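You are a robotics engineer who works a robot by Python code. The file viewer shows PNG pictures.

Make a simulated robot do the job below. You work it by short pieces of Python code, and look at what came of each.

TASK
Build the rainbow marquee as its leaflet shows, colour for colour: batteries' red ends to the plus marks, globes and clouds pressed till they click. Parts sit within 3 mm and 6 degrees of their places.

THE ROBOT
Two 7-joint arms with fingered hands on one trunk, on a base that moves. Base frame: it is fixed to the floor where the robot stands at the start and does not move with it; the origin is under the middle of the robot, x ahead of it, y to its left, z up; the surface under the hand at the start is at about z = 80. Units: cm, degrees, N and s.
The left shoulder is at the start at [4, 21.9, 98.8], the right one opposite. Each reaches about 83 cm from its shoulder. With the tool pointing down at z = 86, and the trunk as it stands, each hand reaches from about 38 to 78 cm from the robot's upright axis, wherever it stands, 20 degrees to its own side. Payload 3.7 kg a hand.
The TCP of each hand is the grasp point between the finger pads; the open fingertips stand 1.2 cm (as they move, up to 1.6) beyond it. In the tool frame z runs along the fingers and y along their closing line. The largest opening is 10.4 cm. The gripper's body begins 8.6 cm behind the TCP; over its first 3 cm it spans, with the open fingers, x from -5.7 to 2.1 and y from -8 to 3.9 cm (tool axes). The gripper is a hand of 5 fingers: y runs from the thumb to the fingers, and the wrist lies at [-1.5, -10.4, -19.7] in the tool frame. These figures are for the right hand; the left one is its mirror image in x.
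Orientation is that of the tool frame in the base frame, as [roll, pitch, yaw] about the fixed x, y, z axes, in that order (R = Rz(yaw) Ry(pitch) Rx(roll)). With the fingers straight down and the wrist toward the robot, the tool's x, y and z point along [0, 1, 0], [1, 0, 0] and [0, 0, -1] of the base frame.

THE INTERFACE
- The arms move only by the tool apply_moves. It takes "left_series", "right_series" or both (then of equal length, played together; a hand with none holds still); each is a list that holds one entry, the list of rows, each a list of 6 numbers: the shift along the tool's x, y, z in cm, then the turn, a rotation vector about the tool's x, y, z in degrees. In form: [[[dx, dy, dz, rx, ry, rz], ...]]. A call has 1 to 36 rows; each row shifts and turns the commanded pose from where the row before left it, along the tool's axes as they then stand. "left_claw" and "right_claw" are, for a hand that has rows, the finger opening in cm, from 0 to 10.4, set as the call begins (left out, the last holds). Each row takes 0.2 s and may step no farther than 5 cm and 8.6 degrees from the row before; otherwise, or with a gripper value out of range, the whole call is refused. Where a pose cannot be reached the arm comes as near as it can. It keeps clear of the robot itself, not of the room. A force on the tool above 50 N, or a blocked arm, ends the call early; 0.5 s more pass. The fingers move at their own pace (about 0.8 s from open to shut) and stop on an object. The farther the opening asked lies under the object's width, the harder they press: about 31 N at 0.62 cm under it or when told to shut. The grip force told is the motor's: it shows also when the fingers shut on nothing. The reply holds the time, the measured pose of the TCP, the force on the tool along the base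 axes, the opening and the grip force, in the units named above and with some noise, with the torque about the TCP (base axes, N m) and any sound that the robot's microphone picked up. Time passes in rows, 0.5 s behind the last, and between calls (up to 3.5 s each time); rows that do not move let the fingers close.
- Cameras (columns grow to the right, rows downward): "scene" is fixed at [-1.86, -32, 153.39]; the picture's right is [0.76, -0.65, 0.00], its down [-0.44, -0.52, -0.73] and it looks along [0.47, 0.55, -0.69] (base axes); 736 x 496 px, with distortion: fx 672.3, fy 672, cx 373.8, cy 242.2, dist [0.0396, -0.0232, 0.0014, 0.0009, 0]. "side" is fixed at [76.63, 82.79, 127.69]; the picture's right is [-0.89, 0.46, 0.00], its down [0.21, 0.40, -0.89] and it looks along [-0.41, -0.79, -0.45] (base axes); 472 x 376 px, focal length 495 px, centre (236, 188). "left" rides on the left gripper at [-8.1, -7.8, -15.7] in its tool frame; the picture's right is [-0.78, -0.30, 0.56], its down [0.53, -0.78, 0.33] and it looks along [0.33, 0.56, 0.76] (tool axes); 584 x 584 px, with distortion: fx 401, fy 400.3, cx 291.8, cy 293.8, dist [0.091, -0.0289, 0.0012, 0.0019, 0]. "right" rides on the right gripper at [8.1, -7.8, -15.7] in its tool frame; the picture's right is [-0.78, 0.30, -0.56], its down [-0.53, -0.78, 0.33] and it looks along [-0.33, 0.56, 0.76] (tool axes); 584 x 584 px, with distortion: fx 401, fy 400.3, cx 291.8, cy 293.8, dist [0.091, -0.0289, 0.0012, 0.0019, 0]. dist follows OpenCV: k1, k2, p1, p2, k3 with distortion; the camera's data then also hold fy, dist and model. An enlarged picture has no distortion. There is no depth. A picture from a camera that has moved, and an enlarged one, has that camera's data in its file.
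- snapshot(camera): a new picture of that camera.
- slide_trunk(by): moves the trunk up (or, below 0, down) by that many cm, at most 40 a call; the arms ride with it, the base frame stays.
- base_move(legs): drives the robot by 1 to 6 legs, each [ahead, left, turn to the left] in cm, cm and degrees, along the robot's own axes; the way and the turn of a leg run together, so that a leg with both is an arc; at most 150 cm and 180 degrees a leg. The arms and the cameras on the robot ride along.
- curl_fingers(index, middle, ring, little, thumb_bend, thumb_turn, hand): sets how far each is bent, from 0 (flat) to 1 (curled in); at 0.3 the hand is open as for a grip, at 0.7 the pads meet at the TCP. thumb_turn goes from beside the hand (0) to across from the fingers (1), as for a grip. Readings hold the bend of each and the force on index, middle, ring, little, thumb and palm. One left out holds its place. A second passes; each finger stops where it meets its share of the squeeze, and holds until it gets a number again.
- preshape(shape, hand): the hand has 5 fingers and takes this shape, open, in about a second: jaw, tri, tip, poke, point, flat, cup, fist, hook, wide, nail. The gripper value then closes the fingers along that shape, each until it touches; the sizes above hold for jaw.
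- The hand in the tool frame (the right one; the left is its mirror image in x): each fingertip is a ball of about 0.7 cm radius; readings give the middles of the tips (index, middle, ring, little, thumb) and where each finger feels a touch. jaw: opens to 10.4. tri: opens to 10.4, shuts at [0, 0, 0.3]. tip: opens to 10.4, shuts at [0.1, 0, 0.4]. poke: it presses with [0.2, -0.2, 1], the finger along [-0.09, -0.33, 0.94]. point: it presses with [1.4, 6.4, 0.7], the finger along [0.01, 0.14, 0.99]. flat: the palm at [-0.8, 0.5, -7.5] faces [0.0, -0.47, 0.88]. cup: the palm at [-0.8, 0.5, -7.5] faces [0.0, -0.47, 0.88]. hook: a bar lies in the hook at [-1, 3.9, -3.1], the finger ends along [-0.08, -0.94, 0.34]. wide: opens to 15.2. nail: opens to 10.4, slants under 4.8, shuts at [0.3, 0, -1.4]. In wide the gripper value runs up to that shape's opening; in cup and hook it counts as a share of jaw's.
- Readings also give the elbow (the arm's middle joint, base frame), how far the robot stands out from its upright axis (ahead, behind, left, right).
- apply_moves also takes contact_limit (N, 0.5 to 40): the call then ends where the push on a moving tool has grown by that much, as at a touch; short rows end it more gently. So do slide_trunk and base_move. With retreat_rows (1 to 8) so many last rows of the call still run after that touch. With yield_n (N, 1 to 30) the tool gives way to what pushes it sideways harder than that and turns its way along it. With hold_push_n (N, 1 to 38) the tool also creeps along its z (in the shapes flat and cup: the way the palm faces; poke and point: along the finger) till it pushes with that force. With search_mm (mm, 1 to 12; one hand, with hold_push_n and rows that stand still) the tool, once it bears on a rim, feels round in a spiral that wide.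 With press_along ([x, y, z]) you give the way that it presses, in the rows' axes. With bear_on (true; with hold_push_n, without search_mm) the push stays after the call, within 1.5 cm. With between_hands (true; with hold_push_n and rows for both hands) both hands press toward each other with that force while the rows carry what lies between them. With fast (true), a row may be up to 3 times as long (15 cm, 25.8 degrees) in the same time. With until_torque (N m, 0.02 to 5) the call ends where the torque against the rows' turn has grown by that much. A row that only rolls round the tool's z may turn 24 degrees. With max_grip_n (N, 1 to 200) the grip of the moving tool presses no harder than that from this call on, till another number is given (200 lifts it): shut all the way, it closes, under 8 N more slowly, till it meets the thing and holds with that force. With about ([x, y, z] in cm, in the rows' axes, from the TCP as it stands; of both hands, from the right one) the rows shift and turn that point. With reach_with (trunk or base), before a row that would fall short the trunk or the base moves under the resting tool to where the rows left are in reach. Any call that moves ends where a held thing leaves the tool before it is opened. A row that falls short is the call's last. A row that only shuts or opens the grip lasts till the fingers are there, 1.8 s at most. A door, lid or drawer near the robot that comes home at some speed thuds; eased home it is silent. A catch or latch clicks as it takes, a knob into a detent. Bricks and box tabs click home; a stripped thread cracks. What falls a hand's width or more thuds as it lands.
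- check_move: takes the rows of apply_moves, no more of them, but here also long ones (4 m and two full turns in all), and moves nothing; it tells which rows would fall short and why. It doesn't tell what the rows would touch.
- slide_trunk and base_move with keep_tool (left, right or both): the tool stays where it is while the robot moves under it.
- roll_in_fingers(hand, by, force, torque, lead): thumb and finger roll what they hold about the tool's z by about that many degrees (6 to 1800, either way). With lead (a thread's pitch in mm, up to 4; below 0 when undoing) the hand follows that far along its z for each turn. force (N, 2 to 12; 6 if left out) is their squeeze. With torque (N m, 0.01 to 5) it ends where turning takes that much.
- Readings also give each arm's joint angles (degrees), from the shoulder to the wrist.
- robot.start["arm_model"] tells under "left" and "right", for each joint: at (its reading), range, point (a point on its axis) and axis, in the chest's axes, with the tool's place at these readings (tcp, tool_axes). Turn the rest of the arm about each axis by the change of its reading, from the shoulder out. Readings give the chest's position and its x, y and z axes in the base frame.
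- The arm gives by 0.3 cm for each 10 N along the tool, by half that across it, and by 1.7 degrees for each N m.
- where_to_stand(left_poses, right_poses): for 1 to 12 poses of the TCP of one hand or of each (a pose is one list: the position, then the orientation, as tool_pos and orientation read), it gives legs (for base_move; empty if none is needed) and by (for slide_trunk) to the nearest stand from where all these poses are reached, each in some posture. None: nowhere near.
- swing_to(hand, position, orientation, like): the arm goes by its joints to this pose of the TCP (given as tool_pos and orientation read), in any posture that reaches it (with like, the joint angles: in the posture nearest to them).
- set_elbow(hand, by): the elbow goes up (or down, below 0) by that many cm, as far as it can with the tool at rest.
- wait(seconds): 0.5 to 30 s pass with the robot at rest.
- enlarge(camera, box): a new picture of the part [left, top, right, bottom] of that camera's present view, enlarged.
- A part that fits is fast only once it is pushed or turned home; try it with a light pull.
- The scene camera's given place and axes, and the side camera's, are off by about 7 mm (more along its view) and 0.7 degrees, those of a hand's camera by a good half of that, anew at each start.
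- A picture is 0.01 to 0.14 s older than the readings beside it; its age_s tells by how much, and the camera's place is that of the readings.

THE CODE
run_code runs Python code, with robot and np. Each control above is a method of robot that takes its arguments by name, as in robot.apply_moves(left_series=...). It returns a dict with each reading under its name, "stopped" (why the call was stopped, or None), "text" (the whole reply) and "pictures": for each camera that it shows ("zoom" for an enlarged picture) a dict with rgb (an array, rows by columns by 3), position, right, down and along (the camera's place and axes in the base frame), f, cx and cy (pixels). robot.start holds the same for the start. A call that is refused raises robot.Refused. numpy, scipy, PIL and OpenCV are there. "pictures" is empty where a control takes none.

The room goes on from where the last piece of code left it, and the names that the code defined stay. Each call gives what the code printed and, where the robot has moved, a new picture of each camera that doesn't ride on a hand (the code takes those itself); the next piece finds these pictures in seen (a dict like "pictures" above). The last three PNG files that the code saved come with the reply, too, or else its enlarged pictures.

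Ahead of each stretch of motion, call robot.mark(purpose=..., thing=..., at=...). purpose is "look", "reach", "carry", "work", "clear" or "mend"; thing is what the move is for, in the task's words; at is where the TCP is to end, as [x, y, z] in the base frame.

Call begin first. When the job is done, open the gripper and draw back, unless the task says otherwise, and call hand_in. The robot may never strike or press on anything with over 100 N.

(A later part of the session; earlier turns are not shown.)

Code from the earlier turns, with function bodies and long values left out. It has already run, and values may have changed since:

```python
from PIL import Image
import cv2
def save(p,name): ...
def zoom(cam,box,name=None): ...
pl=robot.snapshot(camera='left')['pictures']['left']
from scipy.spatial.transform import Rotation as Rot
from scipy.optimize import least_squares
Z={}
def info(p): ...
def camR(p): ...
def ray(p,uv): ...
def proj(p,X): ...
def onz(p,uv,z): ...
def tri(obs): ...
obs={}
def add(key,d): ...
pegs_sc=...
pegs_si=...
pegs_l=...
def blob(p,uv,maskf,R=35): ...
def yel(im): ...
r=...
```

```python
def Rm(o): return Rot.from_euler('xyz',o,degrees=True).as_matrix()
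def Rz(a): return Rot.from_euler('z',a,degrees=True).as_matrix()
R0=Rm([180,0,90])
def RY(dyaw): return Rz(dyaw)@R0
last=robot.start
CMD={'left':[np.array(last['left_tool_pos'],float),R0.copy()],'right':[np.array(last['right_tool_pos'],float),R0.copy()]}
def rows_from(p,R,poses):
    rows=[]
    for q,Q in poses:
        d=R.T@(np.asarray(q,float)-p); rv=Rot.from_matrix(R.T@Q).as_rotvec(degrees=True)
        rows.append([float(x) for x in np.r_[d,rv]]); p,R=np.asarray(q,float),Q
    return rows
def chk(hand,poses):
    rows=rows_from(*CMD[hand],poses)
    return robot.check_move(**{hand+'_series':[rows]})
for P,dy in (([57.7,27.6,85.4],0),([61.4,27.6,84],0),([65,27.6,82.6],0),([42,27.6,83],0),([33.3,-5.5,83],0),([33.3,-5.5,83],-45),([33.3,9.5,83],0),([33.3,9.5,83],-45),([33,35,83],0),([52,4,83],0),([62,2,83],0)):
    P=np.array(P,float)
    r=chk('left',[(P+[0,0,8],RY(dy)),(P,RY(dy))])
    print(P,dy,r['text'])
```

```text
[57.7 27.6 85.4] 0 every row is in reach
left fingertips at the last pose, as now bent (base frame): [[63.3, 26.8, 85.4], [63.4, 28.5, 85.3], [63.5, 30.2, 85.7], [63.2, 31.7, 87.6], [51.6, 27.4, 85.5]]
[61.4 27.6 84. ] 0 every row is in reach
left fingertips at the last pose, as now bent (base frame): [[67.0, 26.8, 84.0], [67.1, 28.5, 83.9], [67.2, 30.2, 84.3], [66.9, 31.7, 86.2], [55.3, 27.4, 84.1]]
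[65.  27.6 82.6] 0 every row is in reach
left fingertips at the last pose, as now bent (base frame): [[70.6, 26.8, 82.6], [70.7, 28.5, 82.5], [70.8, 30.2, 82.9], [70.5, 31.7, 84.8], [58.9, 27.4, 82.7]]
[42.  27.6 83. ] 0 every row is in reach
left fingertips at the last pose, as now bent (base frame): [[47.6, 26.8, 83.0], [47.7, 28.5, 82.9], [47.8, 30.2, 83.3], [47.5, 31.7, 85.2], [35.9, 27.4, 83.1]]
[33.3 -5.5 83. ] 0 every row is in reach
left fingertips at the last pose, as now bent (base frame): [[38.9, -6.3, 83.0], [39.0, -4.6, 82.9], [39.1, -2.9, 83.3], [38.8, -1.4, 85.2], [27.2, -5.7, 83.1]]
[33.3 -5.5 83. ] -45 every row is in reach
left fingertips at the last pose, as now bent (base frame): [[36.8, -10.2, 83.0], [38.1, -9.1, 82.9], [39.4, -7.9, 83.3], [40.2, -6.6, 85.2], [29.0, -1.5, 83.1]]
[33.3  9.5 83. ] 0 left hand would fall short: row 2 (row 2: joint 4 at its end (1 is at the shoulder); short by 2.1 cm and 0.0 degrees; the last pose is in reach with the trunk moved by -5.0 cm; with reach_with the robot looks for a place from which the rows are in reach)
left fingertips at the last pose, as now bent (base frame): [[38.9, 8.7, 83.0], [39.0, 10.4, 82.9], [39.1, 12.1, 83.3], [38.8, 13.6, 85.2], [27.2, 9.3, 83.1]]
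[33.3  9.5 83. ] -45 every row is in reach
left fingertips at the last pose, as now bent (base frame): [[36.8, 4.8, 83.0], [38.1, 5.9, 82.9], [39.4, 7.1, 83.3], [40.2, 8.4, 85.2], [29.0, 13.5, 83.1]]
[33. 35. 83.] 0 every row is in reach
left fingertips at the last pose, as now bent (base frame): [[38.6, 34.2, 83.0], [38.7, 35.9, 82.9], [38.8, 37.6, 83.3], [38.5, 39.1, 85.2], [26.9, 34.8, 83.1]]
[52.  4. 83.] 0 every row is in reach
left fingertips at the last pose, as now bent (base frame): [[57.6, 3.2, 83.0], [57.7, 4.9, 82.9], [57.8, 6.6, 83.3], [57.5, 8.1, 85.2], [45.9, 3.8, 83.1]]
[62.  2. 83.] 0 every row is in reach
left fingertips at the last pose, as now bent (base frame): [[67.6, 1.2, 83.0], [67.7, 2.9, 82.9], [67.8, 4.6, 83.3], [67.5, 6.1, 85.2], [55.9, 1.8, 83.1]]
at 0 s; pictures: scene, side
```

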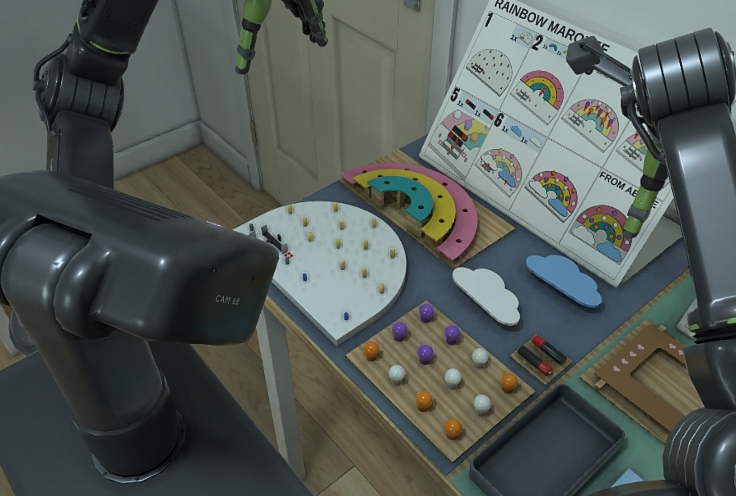

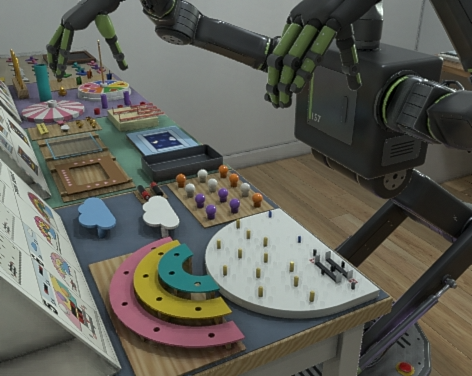

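```python
import time,re,json
def tips_at(hand,rows):
    r=robot.check_move(**{hand+'_series':[rows]})
    m=re.search(r'base frame\): (\[\[.*?\]\])',r['text'])
    return np.array(json.loads(m.group(1)))
def get_cmd(hand):
    F0=tips_at(hand,[[0,0,0,0,0,0]])
    Fs=[F0]+[tips_at(hand,[[0,0,0]+[float(x) for x in 90*np.eye(3)[i]]]*2) for i in range(3)]
    p=np.mean(Fs,axis=(0,1))
    ax=[(tips_at(hand,[[float(x) for x in 150*np.eye(3)[i]]+[0,0,0]])-F0).mean(0)/150 for i in range(2)]
    M=np.c_[ax[0],ax[1],np.cross(ax[0],ax[1])]; U,_,V=np.linalg.svd(M)
    return p,U@V,F0
t=time.time()
for h in ('left','right'):
    p,R,F0=get_cmd(h); print(h,p,Rot.from_matrix(R).as_euler('xyz',degrees=True),(F0-p)@R,time.time()-t)
r=robot.check_move(left_series=[[[0,0,0,0,0,0]]]);print(r)
```

```text
left [ 40.5   35.35 111.4 ] [180.   0.  90.] [[-0.55  5.8   0.3 ]
 [ 1.15  5.9   0.4 ]
 [ 2.85  6.    0.  ]
 [ 4.35  5.7  -1.9 ]
 [-0.05 -5.9   0.2 ]] 2.0010218620300293
right [ 57.6 -10.4 106.2] [180.   0.  90.] [[ 0.6  5.8  0.3]
 [-1.1  5.9  0.4]
 [-2.8  5.9  0. ]
 [-4.3  5.7 -1.9]
 [ 0.  -5.9  0.2]] 4.938762426376343
{'stopped': None, 'text': 'every row is in reach\nleft fingertips at the last pose, as now bent (base frame): [[46.3, 34.8, 111.1], [46.4, 36.5, 111.0], [46.5, 38.2, 111.4], [46.2, 39.7, 113.3], [34.6, 35.3, 111.2]]', 'every row is in reach': '', 'left fingertips at the last pose, as now bent (base frame)': [[46.3, 34.8, 111.1], [46.4, 36.5, 111.0], [46.5, 38.2, 111.4], [46.2, 39.7, 113.3], [34.6, 35.3, 111.2]], 'pictures': {}}
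at 0 s; pictures: scene, side
```

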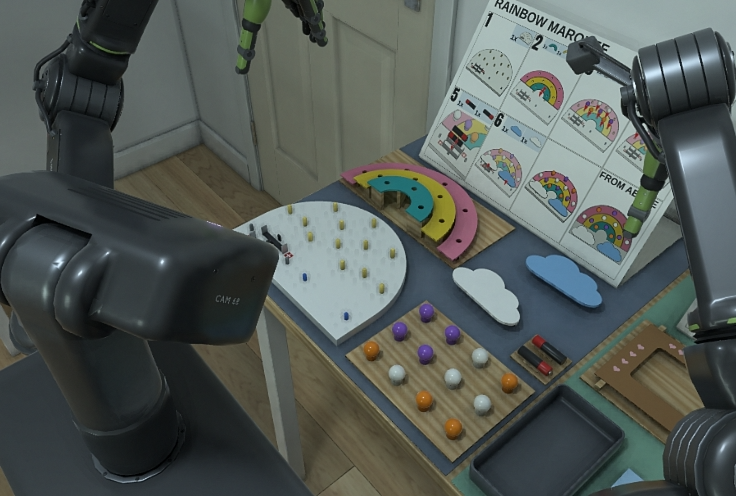

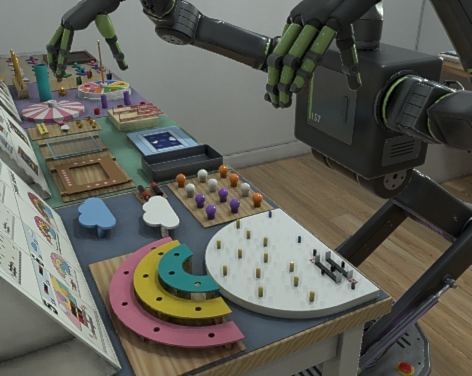

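```python
CMD={'left':[np.array([40.5,35.35,111.4]),R0.copy()],'right':[np.array([57.6,-10.4,106.2]),R0.copy()]}
# nominal hand-eye
HE0={'left':(np.array([-8.1,-7.8,-15.7]),None)}
Rl=camR(pl)@R0   # rows: camera axes in tool frame
U,_,V=np.linalg.svd(Rl); Rl=U@V
HE_p=np.array([-8.1,-7.8,-15.7]); HE_R=Rl
print(HE_R)
def ortho(M): U,_,V=np.linalg.svd(M); return U@V
FIX={'scene':(np.array([-1.86,-32,153.39]),ortho(camR(Z['sc_base']))),'side':(np.array([76.63,82.79,127.69]),ortho(camR(Z['si_base'])))}
POSES={0:(CMD['left'][0].copy(),CMD['left'][1].copy())}
for k,p in Z.items():
    p['cam']={'sc':'scene','si':'side','l':'left'}[k.split('_')[0]]; p['pose']=0
CAL={'scene':np.zeros(6),'side':np.zeros(6),'left':np.zeros(6)}; DP={}
def rv(v): return Rot.from_rotvec(np.radians(v)).as_matrix()
def campose(p,CAL_=None,DP_=None):
    C=CAL if CAL_ is None else CAL_; D=DP if DP_ is None else DP_
    c=p['cam']; d=C[c]
    if c in FIX: return FIX[c][0]+d[:3], FIX[c][1]@rv(d[3:]).T
    tp,tR=POSES[p['pose']]; e=D.get(p['pose'],np.zeros(6))
    tp=tp+e[:3]; tR=rv(e[3:])@tR
    return tp+tR@(HE_p+d[:3]), (HE_R@rv(d[3:]).T)@tR.T
def cal(p,CAL_=None,DP_=None):
    o,R=campose(p,CAL_,DP_); q=dict(p); q['position']=o; q['right'],q['down'],q['along']=R; return q
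PTS={}
def BA(extra=None,sp=0.04,sr=0.12,verbose=True):
    names=[n for n,o in obs.items() if len(set((Z[k]['cam'],Z[k]['pose'] if Z[k]['cam']=='left' else 0) for k,_ in o))>1]
    poses=sorted(set(Z[k]['pose'] for n in names for k,_ in obs[n] if Z[k]['cam']=='left'))
    X0=np.array([tri([(cal(Z[k]),uv) for k,uv in obs[n]])[0] for n in names])
    bypic={}
    for i,n in enumerate(names):
        for k,uv in obs[n]: bypic.setdefault(k,[]).append((i,uv))
    bypic={k:(np.array([a for a,_ in v]),np.array([b for _,b in v])) for k,v in bypic.items()}
    cams=['scene','side','left']
    def unpack(x):
        C={c:x[6*i:6*i+6] for i,c in enumerate(cams)}
        D={q:x[18+6*i:24+6*i] for i,q in enumerate(poses)}
        return C,D,x[18+6*len(poses):].reshape(-1,3)
    def res(x,det=False):
        C,D,X=unpack(x); out=[]; dd={}
        for k,(idx,uv) in bypic.items():
            q=cal(Z[k],C,D); e=proj(q,X[idx])-uv
            dist=np.linalg.norm(X[idx]-q['position'],axis=1)[:,None]
            e=e/q['f']*dist; dd[k]=e
            out.append((e/0.025).ravel())
        if det: return dd
        for c in cams:
            s=(0.5,0.5) if c!='left' else (0.25,0.25)
            out.append(C[c][:3]/s[0]); out.append(C[c][3:]/s[1])
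        for q in poses: out.append(D[q][:3]/sp); out.append(D[q][3:]/sr)
        P=dict(zip(names,X))
        if extra: out.append(np.array(extra(P,C,D)))
        return np.concatenate(out)
    x0=np.r_[np.concatenate([CAL[c] for c in cams]),np.concatenate([DP.get(q,np.zeros(6)) for q in poses]),X0.ravel()]
    s=least_squares(res,x0,loss='soft_l1',f_scale=2.0)
    C,D,X=unpack(s.x); CAL.update(C); DP.update(D); PTS.update(dict(zip(names,X)))
    if verbose:
        cov=np.linalg.inv(s.jac.T@s.jac); sd=np.sqrt(np.diag(cov))
        for i,c in enumerate(cams): print(c,C[c],'+-',sd[6*i:6*i+6])
        for q in poses: print('pose',q,D[q])
        print({k:round(float(np.sqrt((e**2).mean())),3) for k,e in res(s.x,True).items()})
def flat(P,C,D):
    out=[]
    for pre in ('peg','g','hP','hY','hT'):
        zs=np.array([v[2] for k,v in P.items() if k.startswith(pre)])
        if len(zs): out+=list((zs-zs.mean())/0.02)
    g=[(k,v) for k,v in P.items() if re.fullmatch(r'g\d\d',k)]
    for k,v in g:
        for k2,v2 in g:
            if k<k2 and k in('g00','g03'):
                d=5*np.hypot(int(k[1])-int(k2[1]),int(k[2])-int(k2[2])); out.append((np.linalg.norm(v-v2)-d)/0.05)
    return out
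BA(flat)
for n,v in PTS.items(): print(n,v)
```

```text
[[-0.78 -0.3   0.56]
 [ 0.53 -0.78  0.33]
 [ 0.33  0.56  0.76]]
scene [-0.12  0.06 -0.2  -0.4   0.04 -0.36] +- [0.3  0.29 0.26 0.11 0.12 0.18]
side [-0.09  0.16  0.06  0.2  -0.29 -0.13] +- [0.3  0.28 0.23 0.07 0.11 0.18]
left [-0.05  0.05 -0.03 -0.18  0.06 -0.1 ] +- [0.21 0.21 0.21 0.18 0.17 0.19]
pose 0 [ 0.   -0.    0.    0.02 -0.04  0.03]
{'sc_base': 0.008, 'si_base': 0.006, 'l_base': 0.004, 'sc_arc': 0.009, 'si_arc': 0.008, 'l_arc': 0.008, 'sc_glob': 0.01, 'si_glob': 0.011}
pegP1 [41.28 38.61 82.31]
pegP2 [47.17 34.3  82.31]
pegP3 [49.42 27.34 82.3 ]
pegP4 [47.14 20.4  82.31]
pegP5 [41.22 16.13 82.29]
pegY1 [41.33 34.67 82.31]
pegY2 [45.26 30.29 82.31]
pegY3 [45.25 24.4  82.3 ]
pegY4 [41.29 20.04 82.3 ]
pegT1 [39.9  31.35 82.31]
pegT2 [42.2  27.35 82.31]
pegT3 [39.88 23.37 82.3 ]
hP3 [65.15 27.3  81.94]
hP4 [62.86 20.38 81.93]
hP5 [56.95 16.1  81.94]
hY3 [60.97 24.38 83.33]
hY4 [57.02 20.   83.34]
hT1 [55.63 31.32 84.74]
hT2 [57.94 27.34 84.73]
hT3 [55.61 23.33 84.74]
hP1 [57.01 38.58 81.93]
hP2 [62.92 34.29 81.94]
hY1 [57.05 34.63 83.33]
hY2 [61.   30.28 83.34]
g00 [43.26  9.04 82.13]
g01 [43.24  4.04 82.14]
g02 [43.22 -0.92 82.13]
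g03 [43.2  -5.96 82.15]
g10 [38.26  9.07 82.15]
g11 [38.25  4.07 82.14]
g12 [38.22 -0.94 82.15]
g13 [38.2  -5.92 82.16]
g20 [33.24  9.07 82.13]
g21 [33.23  4.11 82.15]
g22 [33.23 -0.92 82.16]
g23 [33.23 -5.92 82.14]
at 0 s; pictures: none, as the robot has not moved
```

```python
def T(*a): return tri([(cal(Z[k]),uv) for k,uv in a])
def fitc(P):
    P=np.array(P)[:,:2]; A=np.c_[2*P,np.ones(len(P))]; s=np.linalg.lstsq(A,(P**2).sum(1),rcond=None)[0]
    return s[:2],np.sqrt(s[2]+s[0]**2+s[1]**2)
for pre in ('pegP','pegY','pegT','hP','hY','hT'):
    P=[v for k,v in PTS.items() if k.startswith(pre)]; c,r=fitc(P)
    print(pre,c,r,np.sort([np.degrees(np.arctan2(*(v[:2]-c)[::-1])) for v in P]))
def ortho_view(p,x0,x1,y0,y1,z,s=30):
    xs=np.arange(x1,x0,-1/s); ys=np.arange(y1,y0,-1/s)
    X,Y=np.meshgrid(xs,ys,indexing='ij'); uv=proj(cal(p),np.c_[X.ravel(),Y.ravel(),np.full(X.size,z)])
    im=cv2.remap(p['rgb'],uv[:,0].reshape(X.shape).astype(np.float32),uv[:,1].reshape(X.shape).astype(np.float32),cv2.INTER_CUBIC)
    im=np.ascontiguousarray(im)
    for x in range(int(np.ceil(x0)),int(x1)+1):
        v=int(round((x1-x)*s)); cv2.line(im,(0,v),(8,v),(255,0,0),1); cv2.putText(im,str(x),(9,v+4),0,0.35,(255,0,0),1)
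    for y in range(int(np.ceil(y0)),int(y1)+1):
        u=int(round((y1-y)*s)); cv2.line(im,(u,0),(u,8),(255,0,0),1); cv2.putText(im,str(y),(u-6,20),0,0.35,(255,0,0),1)
    return im
def sv(im,name): Image.fromarray(im).save(name)
# arc corners
for nm,z,pts in (('teal',84.74,[(143,140),(206,186),(314,264),(384,317)]),('yel',83.33,[(81,125),(141,164),(384,351),(453,404)]),('pink',81.94,[(22,109),(78,151),(454,434),(526,489)])):
    for uv in pts:
        X=onz(cal(Z['sc_arc']),uv,z); print(nm,X,np.linalg.norm(X[:2]-[53.33,27.35]))
print('plus far',T(('sc_base',(209,284)),('l_hold',(408,172))))
print('grey pegs',T(('sc_base',(49,161)),('l_hold',(90,353)),('si_base',(452,251))),T(('sc_base',(203,306)),('l_hold',(487,197)),('si_base',(338,154))))
print('blue peg',T(('sc_base',(279,377)),('si_base',(293,116))),T(('sc_glob',(100,73)),('si_base',(207,42))))
print('base corner top',T(('sc_glob',(73,138)),('si_base',(234,25))), 'tray corners',T(('sc_glob',(324,30)),('si_glob',(163,316))),T(('sc_glob',(98,183)),('si_glob',(447,241))))
print('leaflet edge',onz(cal(Z['l_arc']),(48,289),79.6),onz(cal(Z['sc_cloud']),(722,240),79.6))
sv(ortho_view(Z['l_hold'],29,39,27,42,81.55,50),'z1.png')
```

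```text
pegP [37.6  27.38] 11.814868441386832 [-72.16 -36.19  -0.16  35.86  71.88]
pegY [37.6  27.36] 8.205292866076988 [-63.26 -21.14  20.89  62.91]
pegT [37.6  27.36] 4.5963423791182905 [-60.36  -0.18  60.01]
hP [53.34 27.36] 11.816890471631776 [-72.22 -36.25  -0.27  35.88  71.87]
hY [53.34 27.33] 8.197652514556903 [-63.38 -21.16  21.06  63.08]
hT [53.34 27.34] 4.60012662470148 [-60.49   0.06  60.08]
teal [53.33 33.65 84.74] 6.303201980394287
teal [53.35 30.18 84.74] 2.830842012967398
teal [53.41 24.53 84.74] 2.8185097896917033
teal [53.36 20.95 84.74] 6.400569703336793
yel [53.28 37.19 83.33] 9.843024736035087
yel [53.5  33.97 83.33] 6.62589499284676
yel [53.29 20.77 83.33] 6.580973102164204
yel [53.24 17.34 83.33] 10.014838673848917
pink [53.28 40.8  81.94] 13.449967553054423
pink [53.29 37.42 81.94] 10.072420852527621
pink [53.32 17.23 81.94] 10.116358046103292
pink [53.29 13.78 81.94] 13.569658608857068
plus far (array([35.33, 30.75, 81.59]), [0.01, 0.01])
grey pegs (array([34.31, 39.18, 82.14]), [0.03, 0.01, 0.02]) (array([34.28, 29.55, 82.13]), [0.01, 0.01, 0.01])
blue peg (array([34.27, 25.16, 82.12]), [0.01, 0.01]) (array([34.22, 15.55, 82.11]), [0.02, 0.02])
base corner top (array([30.99, 13.62, 81.53]), [0.01, 0.01]) tray corners (array([45.71, 11.47, 80.33]), [0.02, 0.02]) (array([30.8 , 11.52, 80.27]), [0.0, 0.0])
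leaflet edge [69.23 37.4  79.6 ] [69.26 -4.43 79.6 ]
at 0 s; pictures: z1.png
```

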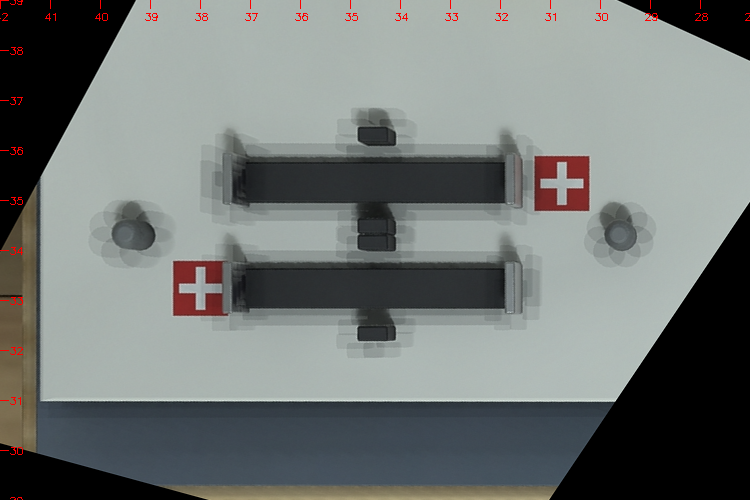

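```python
def tipsW(r=None,hand='left'):
    r=last if r is None else r
    p,R=CMD[hand]; return p+np.array(r[hand+'_fingertips'])@R.T
def drawballs(p,P,rad=0.7,col=(255,0,0),im=None):
    q=cal(p); im=np.ascontiguousarray(p['rgb'].copy()) if im is None else im
    for X in np.atleast_2d(P):
        d=X-q['position']; d/=np.linalg.norm(d); a=np.cross(d,[0.3,0.2,1]); a/=np.linalg.norm(a); b=np.cross(d,a)
        t=np.linspace(0,2*np.pi,40); uv=proj(q,X+rad*(np.outer(np.cos(t),a)+np.outer(np.sin(t),b)))
        cv2.polylines(im,[np.round(uv*16).astype(np.int32)],True,col,1,cv2.LINE_AA,4)
    return im
NOM={'scene':dict(robot.start['pictures']['scene'],cam='scene',pose=0),'side':dict(robot.start['pictures']['side'],cam='side',pose=0),'left':dict(pl,cam='left',pose=0)}
CUR=0
def zoomat(cam,P,half=None,key=None,margin=1.5):
    q=cal(dict(NOM[cam],pose=CUR)); P=np.atleast_2d(P); uv=proj(q,P); H,W=NOM[cam]['rgb'].shape[:2]
    dist=np.linalg.norm(P.mean(0)-q['position']); m=margin*q['f']/dist
    lo=uv.min(0)-m; hi=uv.max(0)+m; c=(lo+hi)/2; w=max(hi[0]-lo[0],(hi[1]-lo[1])*W/H,W/8); h=w*H/W
    w=min(w,W);h=min(h,H)
    x0=np.clip(c[0]-w/2,0,W-w); y0=np.clip(c[1]-h/2,0,H-h)
    p=zoom(cam,[int(x0),int(y0),int(x0+w),int(y0+h)]); p['cam']=cam; p['pose']=CUR
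    if key: Z[key]=p
    return p
F=tipsW()
for i,c in enumerate(('scene','side','left')):
    p=zoomat(c,F); sv(drawballs(p,F),f'z{i+1}.png')
```

```text
at 0 s; pictures: z1.png, z2.png, z3.png
```

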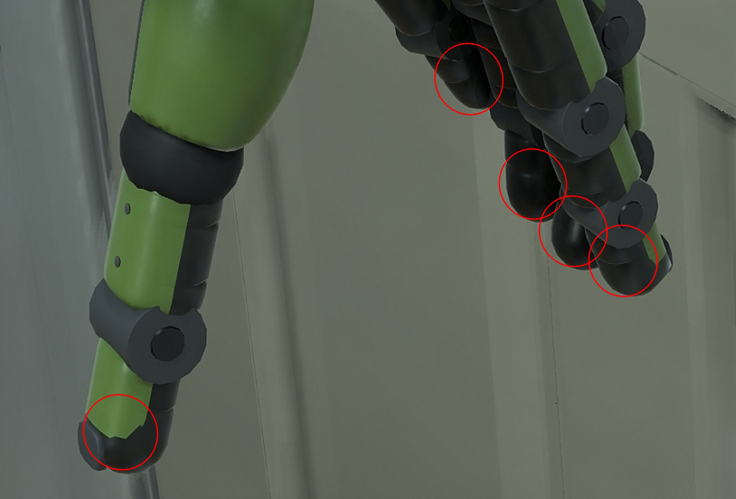

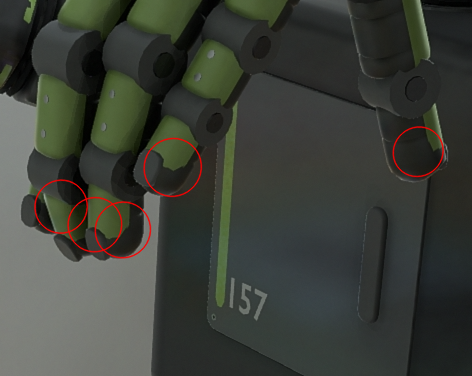

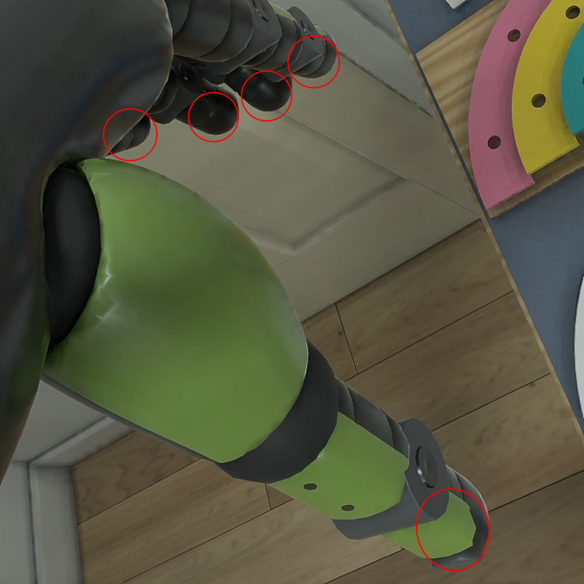

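```python
from scipy.spatial.transform import Slerp
LOG=[]
def path(p,R,wps,Rt=None,v=3.6,w=7.0,blend=3.0,nmin=2,rot_span=(0,1),acc=1.3):
    pts=[np.asarray(p,float)]+[np.asarray(x,float) for x in wps]
    dense=[pts[0]]
    for i in range(1,len(pts)-1):
        a,b,c=pts[i-1],pts[i],pts[i+1]; la=np.linalg.norm(b-a); lc=np.linalg.norm(c-b)
        if la<1e-6 or lc<1e-6: continue
        bl=blend[i-1] if isinstance(blend,(list,tuple)) else blend
        ra=min(bl,la*(0.5 if i>1 else 0.75)); rc=min(bl,lc*(0.5 if i<len(pts)-2 else 0.75))
        s=b+(a-b)*ra/la; e=b+(c-b)*rc/lc
        for t in np.linspace(0,1,15): dense.append((1-t)**2*s+2*t*(1-t)*b+t*t*e)
    dense.append(pts[-1]); dense=np.array(dense)
    S=np.r_[0,np.cumsum(np.linalg.norm(np.diff(dense,axis=0),axis=1))]; L=S[-1]
    Rt=R if Rt is None else Rt
    ang=np.degrees(Rot.from_matrix(R.T@Rt).magnitude()); sl=Slerp([0,1],Rot.from_matrix([R,Rt]))
    for n in range(nmin,37):
        k=np.arange(n); ramp=max(1.0,v/acc); wgt=np.minimum(1,np.minimum(k+0.7,n-k-0.5)/ramp)
        u=np.cumsum(wgt)/wgt.sum()
        ur=np.clip((u-rot_span[0])/(rot_span[1]-rot_span[0]),0,1)
        du=np.diff(np.r_[0,u]); dr=np.diff(np.r_[0,ur])
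        if (du*L<=v*wgt+1e-9).all() and dr.max()*ang<=w: break
    P=np.c_[[np.interp(u*L,S,dense[:,i]) for i in range(3)]].T
    return [(P[i],sl(ur[i]).as_matrix()) for i in range(n)]
def show(r,hand='left'):
    g=lambda k:r.get(hand+'_'+k)
    print('t',r.get('time_s'),'stop',r.get('stopped'),'| cmd',CMD[hand][0],'meas',g('tool_pos'),g('orientation'),'F',g('ft_force'),'w',g('width'),'grip',g('grip_force'))
    known=('left_','right_','time_s','trunk','robot x','stands','chest')
    ex=[l for l in r['text'].split('\n') if not l.startswith(known)]
    if ex: print('   ',ex)
def newpose(hand='left'):
    global CUR
    if hand=='left':
        CUR=max(POSES)+1; POSES[CUR]=(CMD['left'][0].copy(),CMD['left'][1].copy())
def sync(hand='left'):
    p,R,_=get_cmd(hand)
    if np.degrees(Rot.from_matrix(R.T@CMD[hand][1]).magnitude())<0.06: R=CMD[hand][1]
    CMD[hand]=[p,R]
def play(poses,hand='left',claw=None,resync=False,**kw):
    global last
    rows=rows_from(*CMD[hand],poses); a={hand+'_series':[rows]}
    if claw is not None: a[hand+'_claw']=claw
    r=robot.apply_moves(**a,**kw); last=r
    CMD[hand]=[np.array(poses[-1][0],float),poses[-1][1]]
    if r['stopped'] or resync or any(k in kw for k in('hold_push_n','yield_n','search_mm')): sync(hand)
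    newpose(hand); LOG.append((CUR,r['text'])); show(r,hand); return r
def go(wps,Rt=None,hand='left',claw=None,kw={},check=True,**pk):
    poses=path(*CMD[hand],wps,Rt,**pk)
    if check:
        c=chk(hand,poses)
        if 'every row is in reach' not in c['text']: raise RuntimeError(c['text'])
    return play(poses,hand,claw,**kw)
def mark(purpose,thing,at): robot.mark(purpose=purpose,thing=thing,at=[round(float(x),1) for x in at])
def shape(s,hand='left'):
    global last
    last=robot.preshape(shape=s,hand=hand); show(last,hand); print(last[hand+'_fingertips']); return last
mark('reach','teal arc',[57.9,27.3,84.9])
shape('tri')
r=go([[49,31,105],[55,28,97]],claw=5.2)
print(r['text']); print({k:info(v) for k,v in r['pictures'].items()})
p=robot.snapshot(camera='left')['pictures']['left']; p['cam']='left';p['pose']=CUR; print(info(p)); print(campose(p))
sv(drawballs(p,tipsW()),'l.png')
```

```text
t 0.9 stop None | cmd [ 40.5   35.35 111.4 ] meas [40.69, 35.48, 111.04] [-180.0, 0.1, 90.0] F [-0.8, 0.7, -0.1] w 10.2 grip 0.0
[[-0.85, 5.75, 0.28], [0.86, 5.85, 0.34], [2.49, -0.81, -4.95], [3.65, -0.92, -5.58], [-0.06, -5.88, 0.19]]
t 3.7 stop None | cmd [55. 28. 97.] meas [55.12, 28.06, 97.22] [-180.0, 0.1, 90.0] F [-1.0, -0.2, -0.3] w 5.14 grip 0.0
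    ["left joints allow a turn about the tool's z of: [100.0, -120.0]"]
time_s: 3.7
left_tool_pos: [55.12, 28.06, 97.22]
left_orientation: [-180.0, 0.1, 90.0]
left_ft_force: [-1.0, -0.2, -0.3]
left_wrist_torque: [-0.02, 0.01, 0.01]
left_width: 5.14
left_grip_force: 0.0
left_shape: tri
left_bend: [0.5, 0.5, 0.95, 0.96, 0.5, 1.0]
left_finger forces: [0.1, 0.0, 0.0, 0.1, 0.0, 0.1]
left_fingertips: [[-0.9, 3.29, 0.37], [0.9, 3.29, 0.47], [2.49, -0.67, -5.44], [3.64, -0.78, -6.24], [-0.01, -3.39, 0.31]]
left_joint angles: [101.4, 52.4, -71.4, 92.6, 74.6, -88.5, 37.9]
left_elbow: [24.3, 45.98, 103.7]
right_tool_pos: [57.81, -10.33, 106.01]
right_orientation: [-179.8, 0.1, 90.0]
right_ft_force: [0.4, -0.7, 0.3]
right_wrist_torque: [-0.02, 0.01, -0.02]
right_width: 10.37
right_grip_force: 0.0
right_shape: jaw
right_bend: [0.3, 0.3, 0.3, 0.3, 0.3, 0.97]
right_finger forces: [0.0, 0.0, 0.1, 0.1, 0.0, 0.0]
right_fingertips: [[0.62, 5.81, 0.32], [-1.11, 5.9, 0.33], [-2.78, 5.9, 0.03], [-4.31, 5.75, -1.94], [0.05, -5.89, 0.15]]
right_joint angles: [110.2, 21.0, -68.7, 71.4, -109.9, 98.8, -134.0]
right_elbow: [32.31, -31.58, 110.03]
left joints allow a turn about the tool's z of: [100.0, -120.0]
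trunk travel left (down, up): [-22.5, 24.6]
robot x, y, heading: [-0.32, -0.35, 0.2]
stands out: [65.3, 42.7, 53.3, 39.1]
chest position: [0.18, 0.16, 98.71]
chest axes: [[1.0, 0.0, -0.002], [0.0, 1.0, -0.0009], [0.002, 0.0009, 1.0]]
{}
{'position': array([ 47.45,  20.  , 113.02]), 'right': array([-0.3 , -0.78, -0.55]), 'down': array([-0.78,  0.53, -0.33]), 'along': array([ 0.56,  0.33, -0.76]), 'f': 401.0, 'cx': 291.8, 'cy': 293.8, 'fy': 400.3, 'dist': array([ 0.09, -0.03,  0.  ,  0.  ,  0.  ]), 'model': 'radial', 'age_s': 0.116, 'cam': 'left', 'pose': 1}
(array([ 47.25,  19.85, 112.73]), array([[-0.29, -0.78, -0.56],
       [-0.78,  0.53, -0.33],
       [ 0.56,  0.34, -0.76]]))
at 4 s; pictures: scene, side, l.png
```

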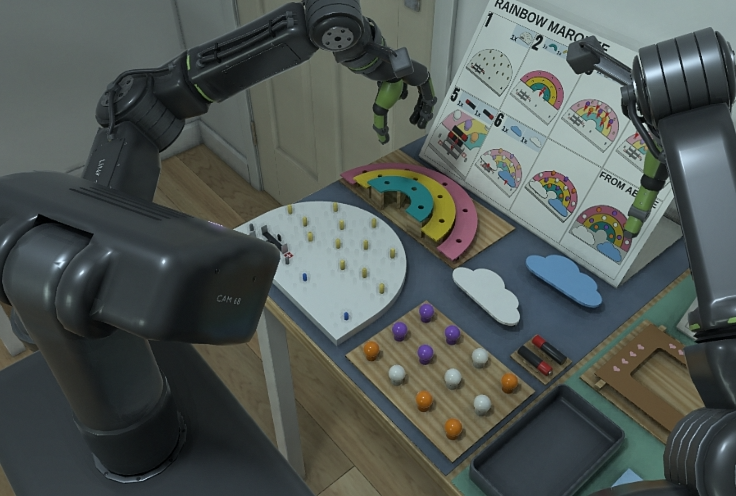

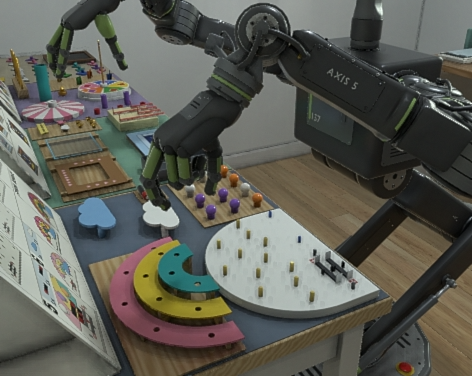

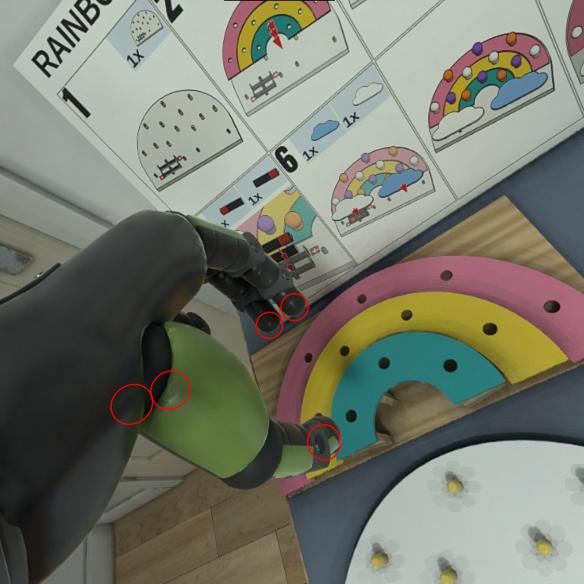

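```python
from scipy.ndimage import map_coordinates,gaussian_filter
def sample(im,uv): return np.stack([map_coordinates(im[...,c],[uv[:,1],uv[:,0]],order=1,mode='nearest') for c in range(3)],-1)
def find_circle(p,X,r0=0.4,search=0.3,normal=None,dr=0.05,rr=(0.92,1.0,1.08),q=None,arc=None,sign=None):
    """circle of radius r0 in the plane through X (horizontal, or facing the camera if normal=='cam'); returns uv of centre, score, radius"""
    q=cal(p) if q is None else q; im=gaussian_filter(p['rgb'].astype(float),(0.7,0.7,0)); X=np.array(X,float)
    if normal is None: a,b=np.array([1.,0,0]),np.array([0,1.,0])
    else:
        d=X-q['position']; d/=np.linalg.norm(d); a=np.cross(d,[0,0,1.]); a/=np.linalg.norm(a); b=np.cross(a,d)
    t=np.linspace(0,2*np.pi,48,endpoint=False) if arc is None else np.radians(np.linspace(arc[0],arc[1],48))
    U=np.outer(np.cos(t),a)+np.outer(np.sin(t),b)
    def score(cs,r):
        C=X+cs[:,:1]*a+cs[:,1:]*b
        pi=(C[:,None]+U*(r-dr)).reshape(-1,3); po=(C[:,None]+U*(r+dr)).reshape(-1,3)
        I=sample(im,proj(q,pi)); O=sample(im,proj(q,po))
        g=np.linalg.norm(O-I,axis=1)
        if sign: g=g*(np.sign((O-I).sum(1))==sign)
        return np.sqrt(g).reshape(len(cs),-1).mean(1)
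    best=(0,np.zeros(2),r0)
    g=np.arange(-search,search+1e-9,0.03); cs=np.array(np.meshgrid(g,g)).reshape(2,-1).T
    s=score(cs,r0); c=cs[s.argmax()]
    g=np.arange(-0.05,0.051,0.01); off=np.array(np.meshgrid(g,g)).reshape(2,-1).T
    for f in rr:
        s=score(c+off,r0*f); i=s.argmax()
        if s[i]>best[0]: best=(s[i],c+off[i],r0*f)
    C=X+best[1][0]*a+best[1][1]*b
    return proj(q,C)[0],best[0],best[2],C
def inview(p,X,m=12):
    uv=proj(cal(p),X)[0]; H,W=p['rgb'].shape[:2]; return m<uv[0]<W-m and m<uv[1]<H-m
def setobs(n,key,uv):
    obs[n]=[o for o in obs.get(n,[]) if o[0]!=key]+[(key,np.array(uv,float))]
def obs_holes(key,names,**k):
    p=Z[key]; im=np.ascontiguousarray(p['rgb'].copy())
    for n in names:
        if not inview(p,PTS[n],20): continue
        uv,s,r,C=find_circle(p,PTS[n],sign=1,**k); print(key,n,C-PTS[n],round(s,1),round(r,2))
        if s>4.0: setobs(n,key,uv); cv2.drawMarker(im,tuple(int(round(x)) for x in uv),(255,255,255),0,6)
    return im
def obs_pegs(key,names,pr=True):
    p=Z[key]; q=cal(p)
    for n in names:
        if not inview(p,PTS[n],35): continue
        uv=proj(q,PTS[n])[0]; sc=q['f']/np.linalg.norm(PTS[n]-q['position'])
        b=blob(p,uv,yel,0.5*sc)
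        if b is None: continue
        d=PTS[n]-q['position']; d/=np.linalg.norm(d); ar=(0.6*1.4*np.sqrt(1-d[2]**2)+0.28*abs(d[2]))*sc*sc/(d@q['along'])**3
        ok=0.8<b[1]/ar<1.25
        if pr: print(key,n,(b[0]-uv)/sc,round(b[1]/ar,2),ok)
        if ok: setobs(n,key,b[0])
HN=[k for k in PTS if k[0]=='h']; PN=[k for k in PTS if k.startswith('peg')]
zoomat('left',[PTS[k] for k in HN],key='l1_arc',margin=1)
zoomat('left',[PTS[k] for k in ('pegP2','pegP3','pegP4')],key='l1_peg')
im=obs_holes('l1_arc',[h for h in HN if h not in('hP1','hY1')],search=0.45); sv(im,'z1.png')
obs_pegs('l1_peg',PN)
for key in ('l_arc','sc_arc','si_arc'): obs_holes(key,[n for n in HN if key in [k for k,_ in obs[n]]],search=0.1)
BA(flat,sp=0.1,sr=0.2)
F=tipsW()[[0,1,4]]
for i,c in enumerate(('scene','side')):
    p=zoomat(c,F); sv(drawballs(p,F),f'z{i+2}.png')
```

```text
l1_arc hP3 [-0.13 -0.03  0.  ] 9.6 0.43
l1_arc hP4 [-0.1  0.   0. ] 10.3 0.43
l1_arc hP5 [-0.07  0.04  0.  ] 11.3 0.43
l1_arc hY3 [-0.08 -0.02  0.  ] 11.0 0.43
l1_arc hY4 [-0.05  0.02  0.  ] 11.9 0.43
l1_arc hT1 [-0.05 -0.09  0.  ] 9.4 0.43
l1_arc hT2 [-0.08 -0.07  0.  ] 9.4 0.43
l1_arc hT3 [-0.05 -0.02  0.  ] 10.3 0.43
l1_arc hP2 [-0.11 -0.11  0.  ] 8.9 0.43
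l1_arc hY2 [-0.09 -0.09  0.  ] 9.8 0.43
l1_peg pegP2 [ 0.08 -0.06] 1.16 True
l1_peg pegP3 [ 0.04 -0.01] 1.14 True
l1_peg pegY3 [-0.02 -0.04] 1.12 True
l_arc hP3 [-0.01  0.03  0.  ] 9.5 0.43
l_arc hP4 [0.02 0.01 0.  ] 10.0 0.43
l_arc hP5 [0.01 0.01 0.  ] 10.8 0.43
l_arc hY3 [0.03 0.01 0.  ] 10.9 0.43
l_arc hY4 [0.03 0.03 0.  ] 11.5 0.43
l_arc hT1 [0.02 0.02 0.  ] 8.9 0.43
l_arc hT2 [ 0.01 -0.01  0.  ] 9.0 0.43
l_arc hT3 [0.02 0.01 0.  ] 10.0 0.43
l_arc hP1 [0.   0.02 0.  ] 9.1 0.43
l_arc hP2 [-0.01  0.    0.  ] 9.3 0.43
l_arc hY1 [0.03 0.03 0.  ] 10.1 0.43
l_arc hY2 [0.   0.01 0.  ] 10.4 0.43
sc_arc hP3 [-0.01  0.04  0.  ] 10.2 0.43
sc_arc hP4 [0.   0.02 0.  ] 10.8 0.43
sc_arc hP5 [-0.02  0.01  0.  ] 10.9 0.43
sc_arc hY3 [0.02 0.03 0.  ] 10.6 0.43
sc_arc hY4 [0.   0.03 0.  ] 10.7 0.43
sc_arc hT1 [0.01 0.02 0.  ] 8.9 0.43
sc_arc hT2 [-0.01  0.01  0.  ] 8.9 0.43
sc_arc hT3 [0.   0.02 0.  ] 9.6 0.43
si_arc hP3 [0.   0.01 0.  ] 10.5 0.43
si_arc hP4 [ 0.01 -0.01  0.  ] 10.0 0.43
si_arc hY3 [ 0.02 -0.01  0.  ] 10.4 0.43
si_arc hY4 [0.02 0.03 0.  ] 9.4 0.43
si_arc hT1 [ 0.   -0.02  0.  ] 6.2 0.43
si_arc hT2 [-0.01 -0.03  0.  ] 9.3 0.43
si_arc hT3 [0.01 0.01 0.  ] 8.5 0.43
si_arc hP1 [-0.01 -0.02  0.  ] 10.5 0.43
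si_arc hP2 [-0.01 -0.03  0.  ] 10.8 0.43
si_arc hY1 [0.03 0.   0.  ] 10.5 0.43
si_arc hY2 [ 0.   -0.02  0.  ] 10.7 0.43
scene [-0.08  0.03 -0.16 -0.43  0.09 -0.36] +- [0.3  0.29 0.26 0.1  0.11 0.17]
side [-0.16  0.17 -0.08  0.16 -0.3  -0.09] +- [0.3  0.26 0.23 0.07 0.1  0.18]
left [-0.05  0.06 -0.06 -0.13  0.01 -0.09] +- [0.21 0.21 0.21 0.17 0.17 0.18]
pose 0 [ 0.03 -0.   -0.1   0.04 -0.04  0.  ]
pose 1 [-0.02 -0.01  0.12 -0.03 -0.03  0.06]
{'sc_base': 0.006, 'si_base': 0.005, 'l_base': 0.004, 'l1_peg': 0.005, 'l1_arc': 0.005, 'l_arc': 0.005, 'sc_arc': 0.003, 'si_arc': 0.003, 'sc_glob': 0.01, 'si_glob': 0.011}
at 4 s; pictures: z1.png, z2.png, z3.png
```

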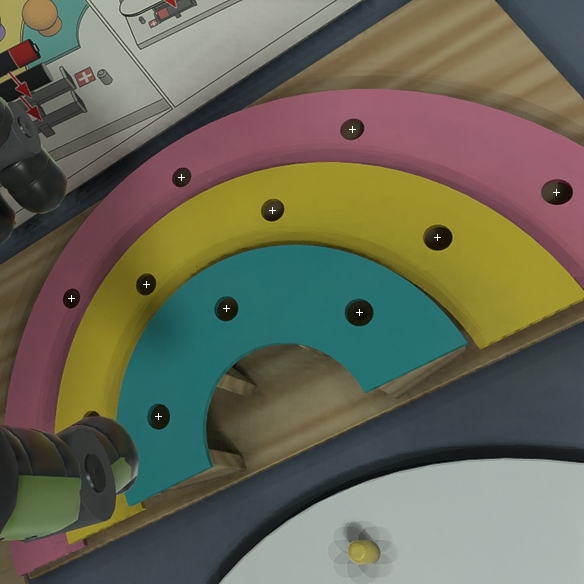

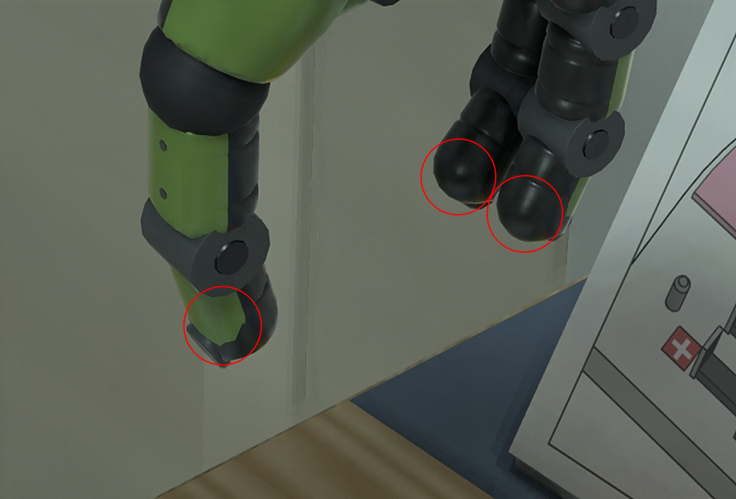

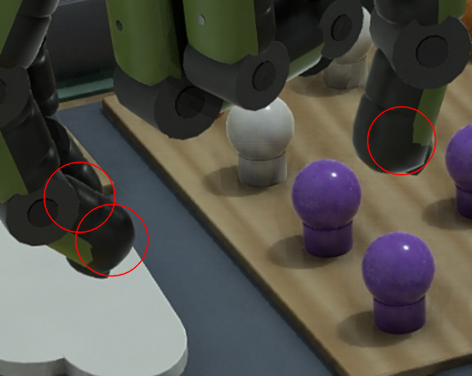

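```python
F=tipsW()
ims=[]
for c,key in (('scene','sc1_tip'),('side','si1_tip'),('left','l1_tip')):
    p=zoomat(c,F[[0,1]],key=key,margin=1.3); ims.append(drawballs(p,F[[0,1]],0.62))
for i,im in enumerate(ims):
    im=np.clip((im/255.)**0.6*255,0,255).astype(np.uint8); sv(im,f'z{i+1}.png')
print([Z[k]['f'] for k in ('sc1_tip','si1_tip','l1_tip')])
```

```text
[5381.1, 3957.9, 3164.2]
at 4 s; pictures: z1.png, z2.png, z3.png
```

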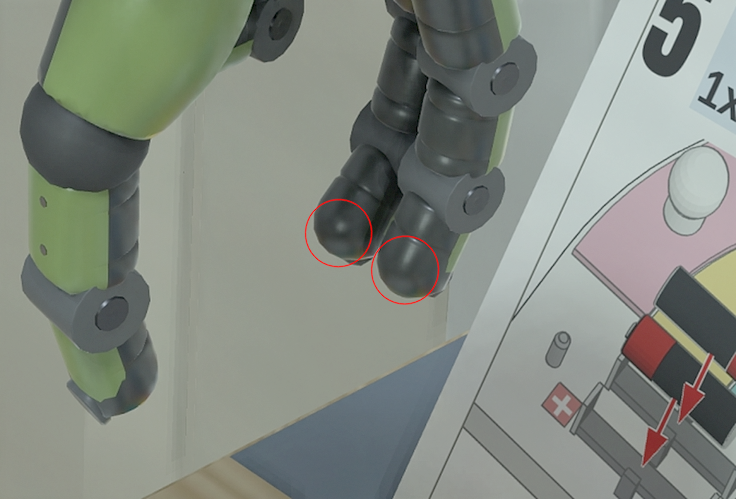

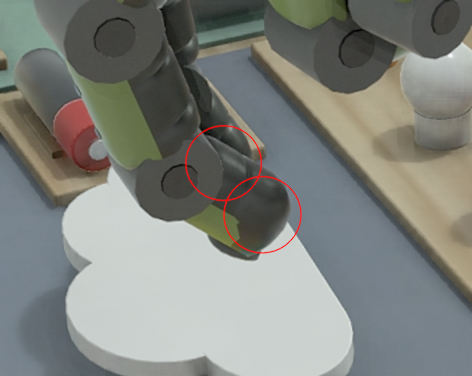

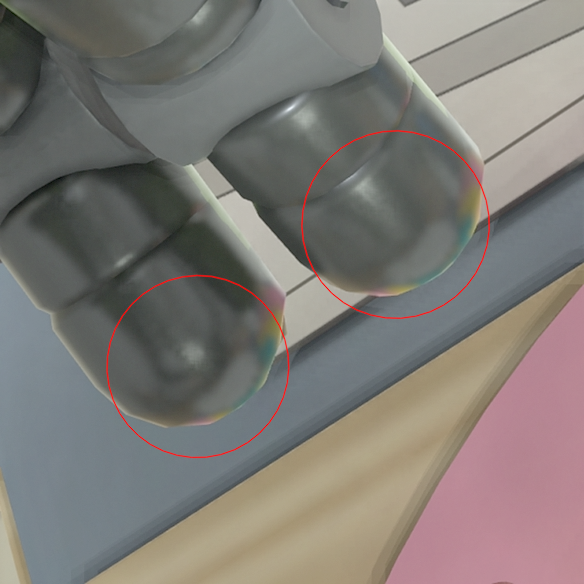

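```python
CAMD={}
def snap(draw=True,name='l.png'):
    p=robot.snapshot(camera='left')['pictures']['left']; p['cam']='left';p['pose']=CUR
    tp,tR=POSES[CUR]; d=p['position']-(tp+tR@HE_p); CAMD[CUR]=d
    e=Rot.from_matrix(ortho(camR(p)).T@(HE_R@tR.T)).as_rotvec(degrees=True)
    print('pose',CUR,'camdata offset',d,e)
    if name: sv(p['rgb'],name)
    return p
mark('reach','teal arc',[57.9,27.34,84.85])
r=go([[57.9,27.34,91],[57.9,27.34,84.85]],v=2.5)
p=snap()
F=tipsW()[[0,1,4]]
for i,c in enumerate(('scene','side')):
    p=zoomat(c,F,margin=2.5); sv(drawballs(p,F),f'z{i+2}.png')
print(r['left_fingertips'],r['left_finger forces'])
```

```text
t 5.5 stop None | cmd [57.9  27.34 84.85] meas [57.81, 27.37, 84.91] [-180.0, 0.1, 90.0] F [-0.3, 0.5, 0.8] w 5.14 grip 0.0
    ["left joints allow a turn about the tool's z of: [110.0, -130.0]"]
pose 2 camdata offset [-0.04  0.05  0.16] [-0.12 -0.03  0.05]
[[-0.9, 3.29, 0.37], [0.9, 3.29, 0.47], [2.49, -0.67, -5.44], [3.64, -0.78, -6.24], [-0.01, -3.39, 0.31]] [0.1, 0.0, 0.1, 0.1, 0.0, 0.0]
at 6 s; pictures: scene, side, l.png, z2.png, z3.png
```

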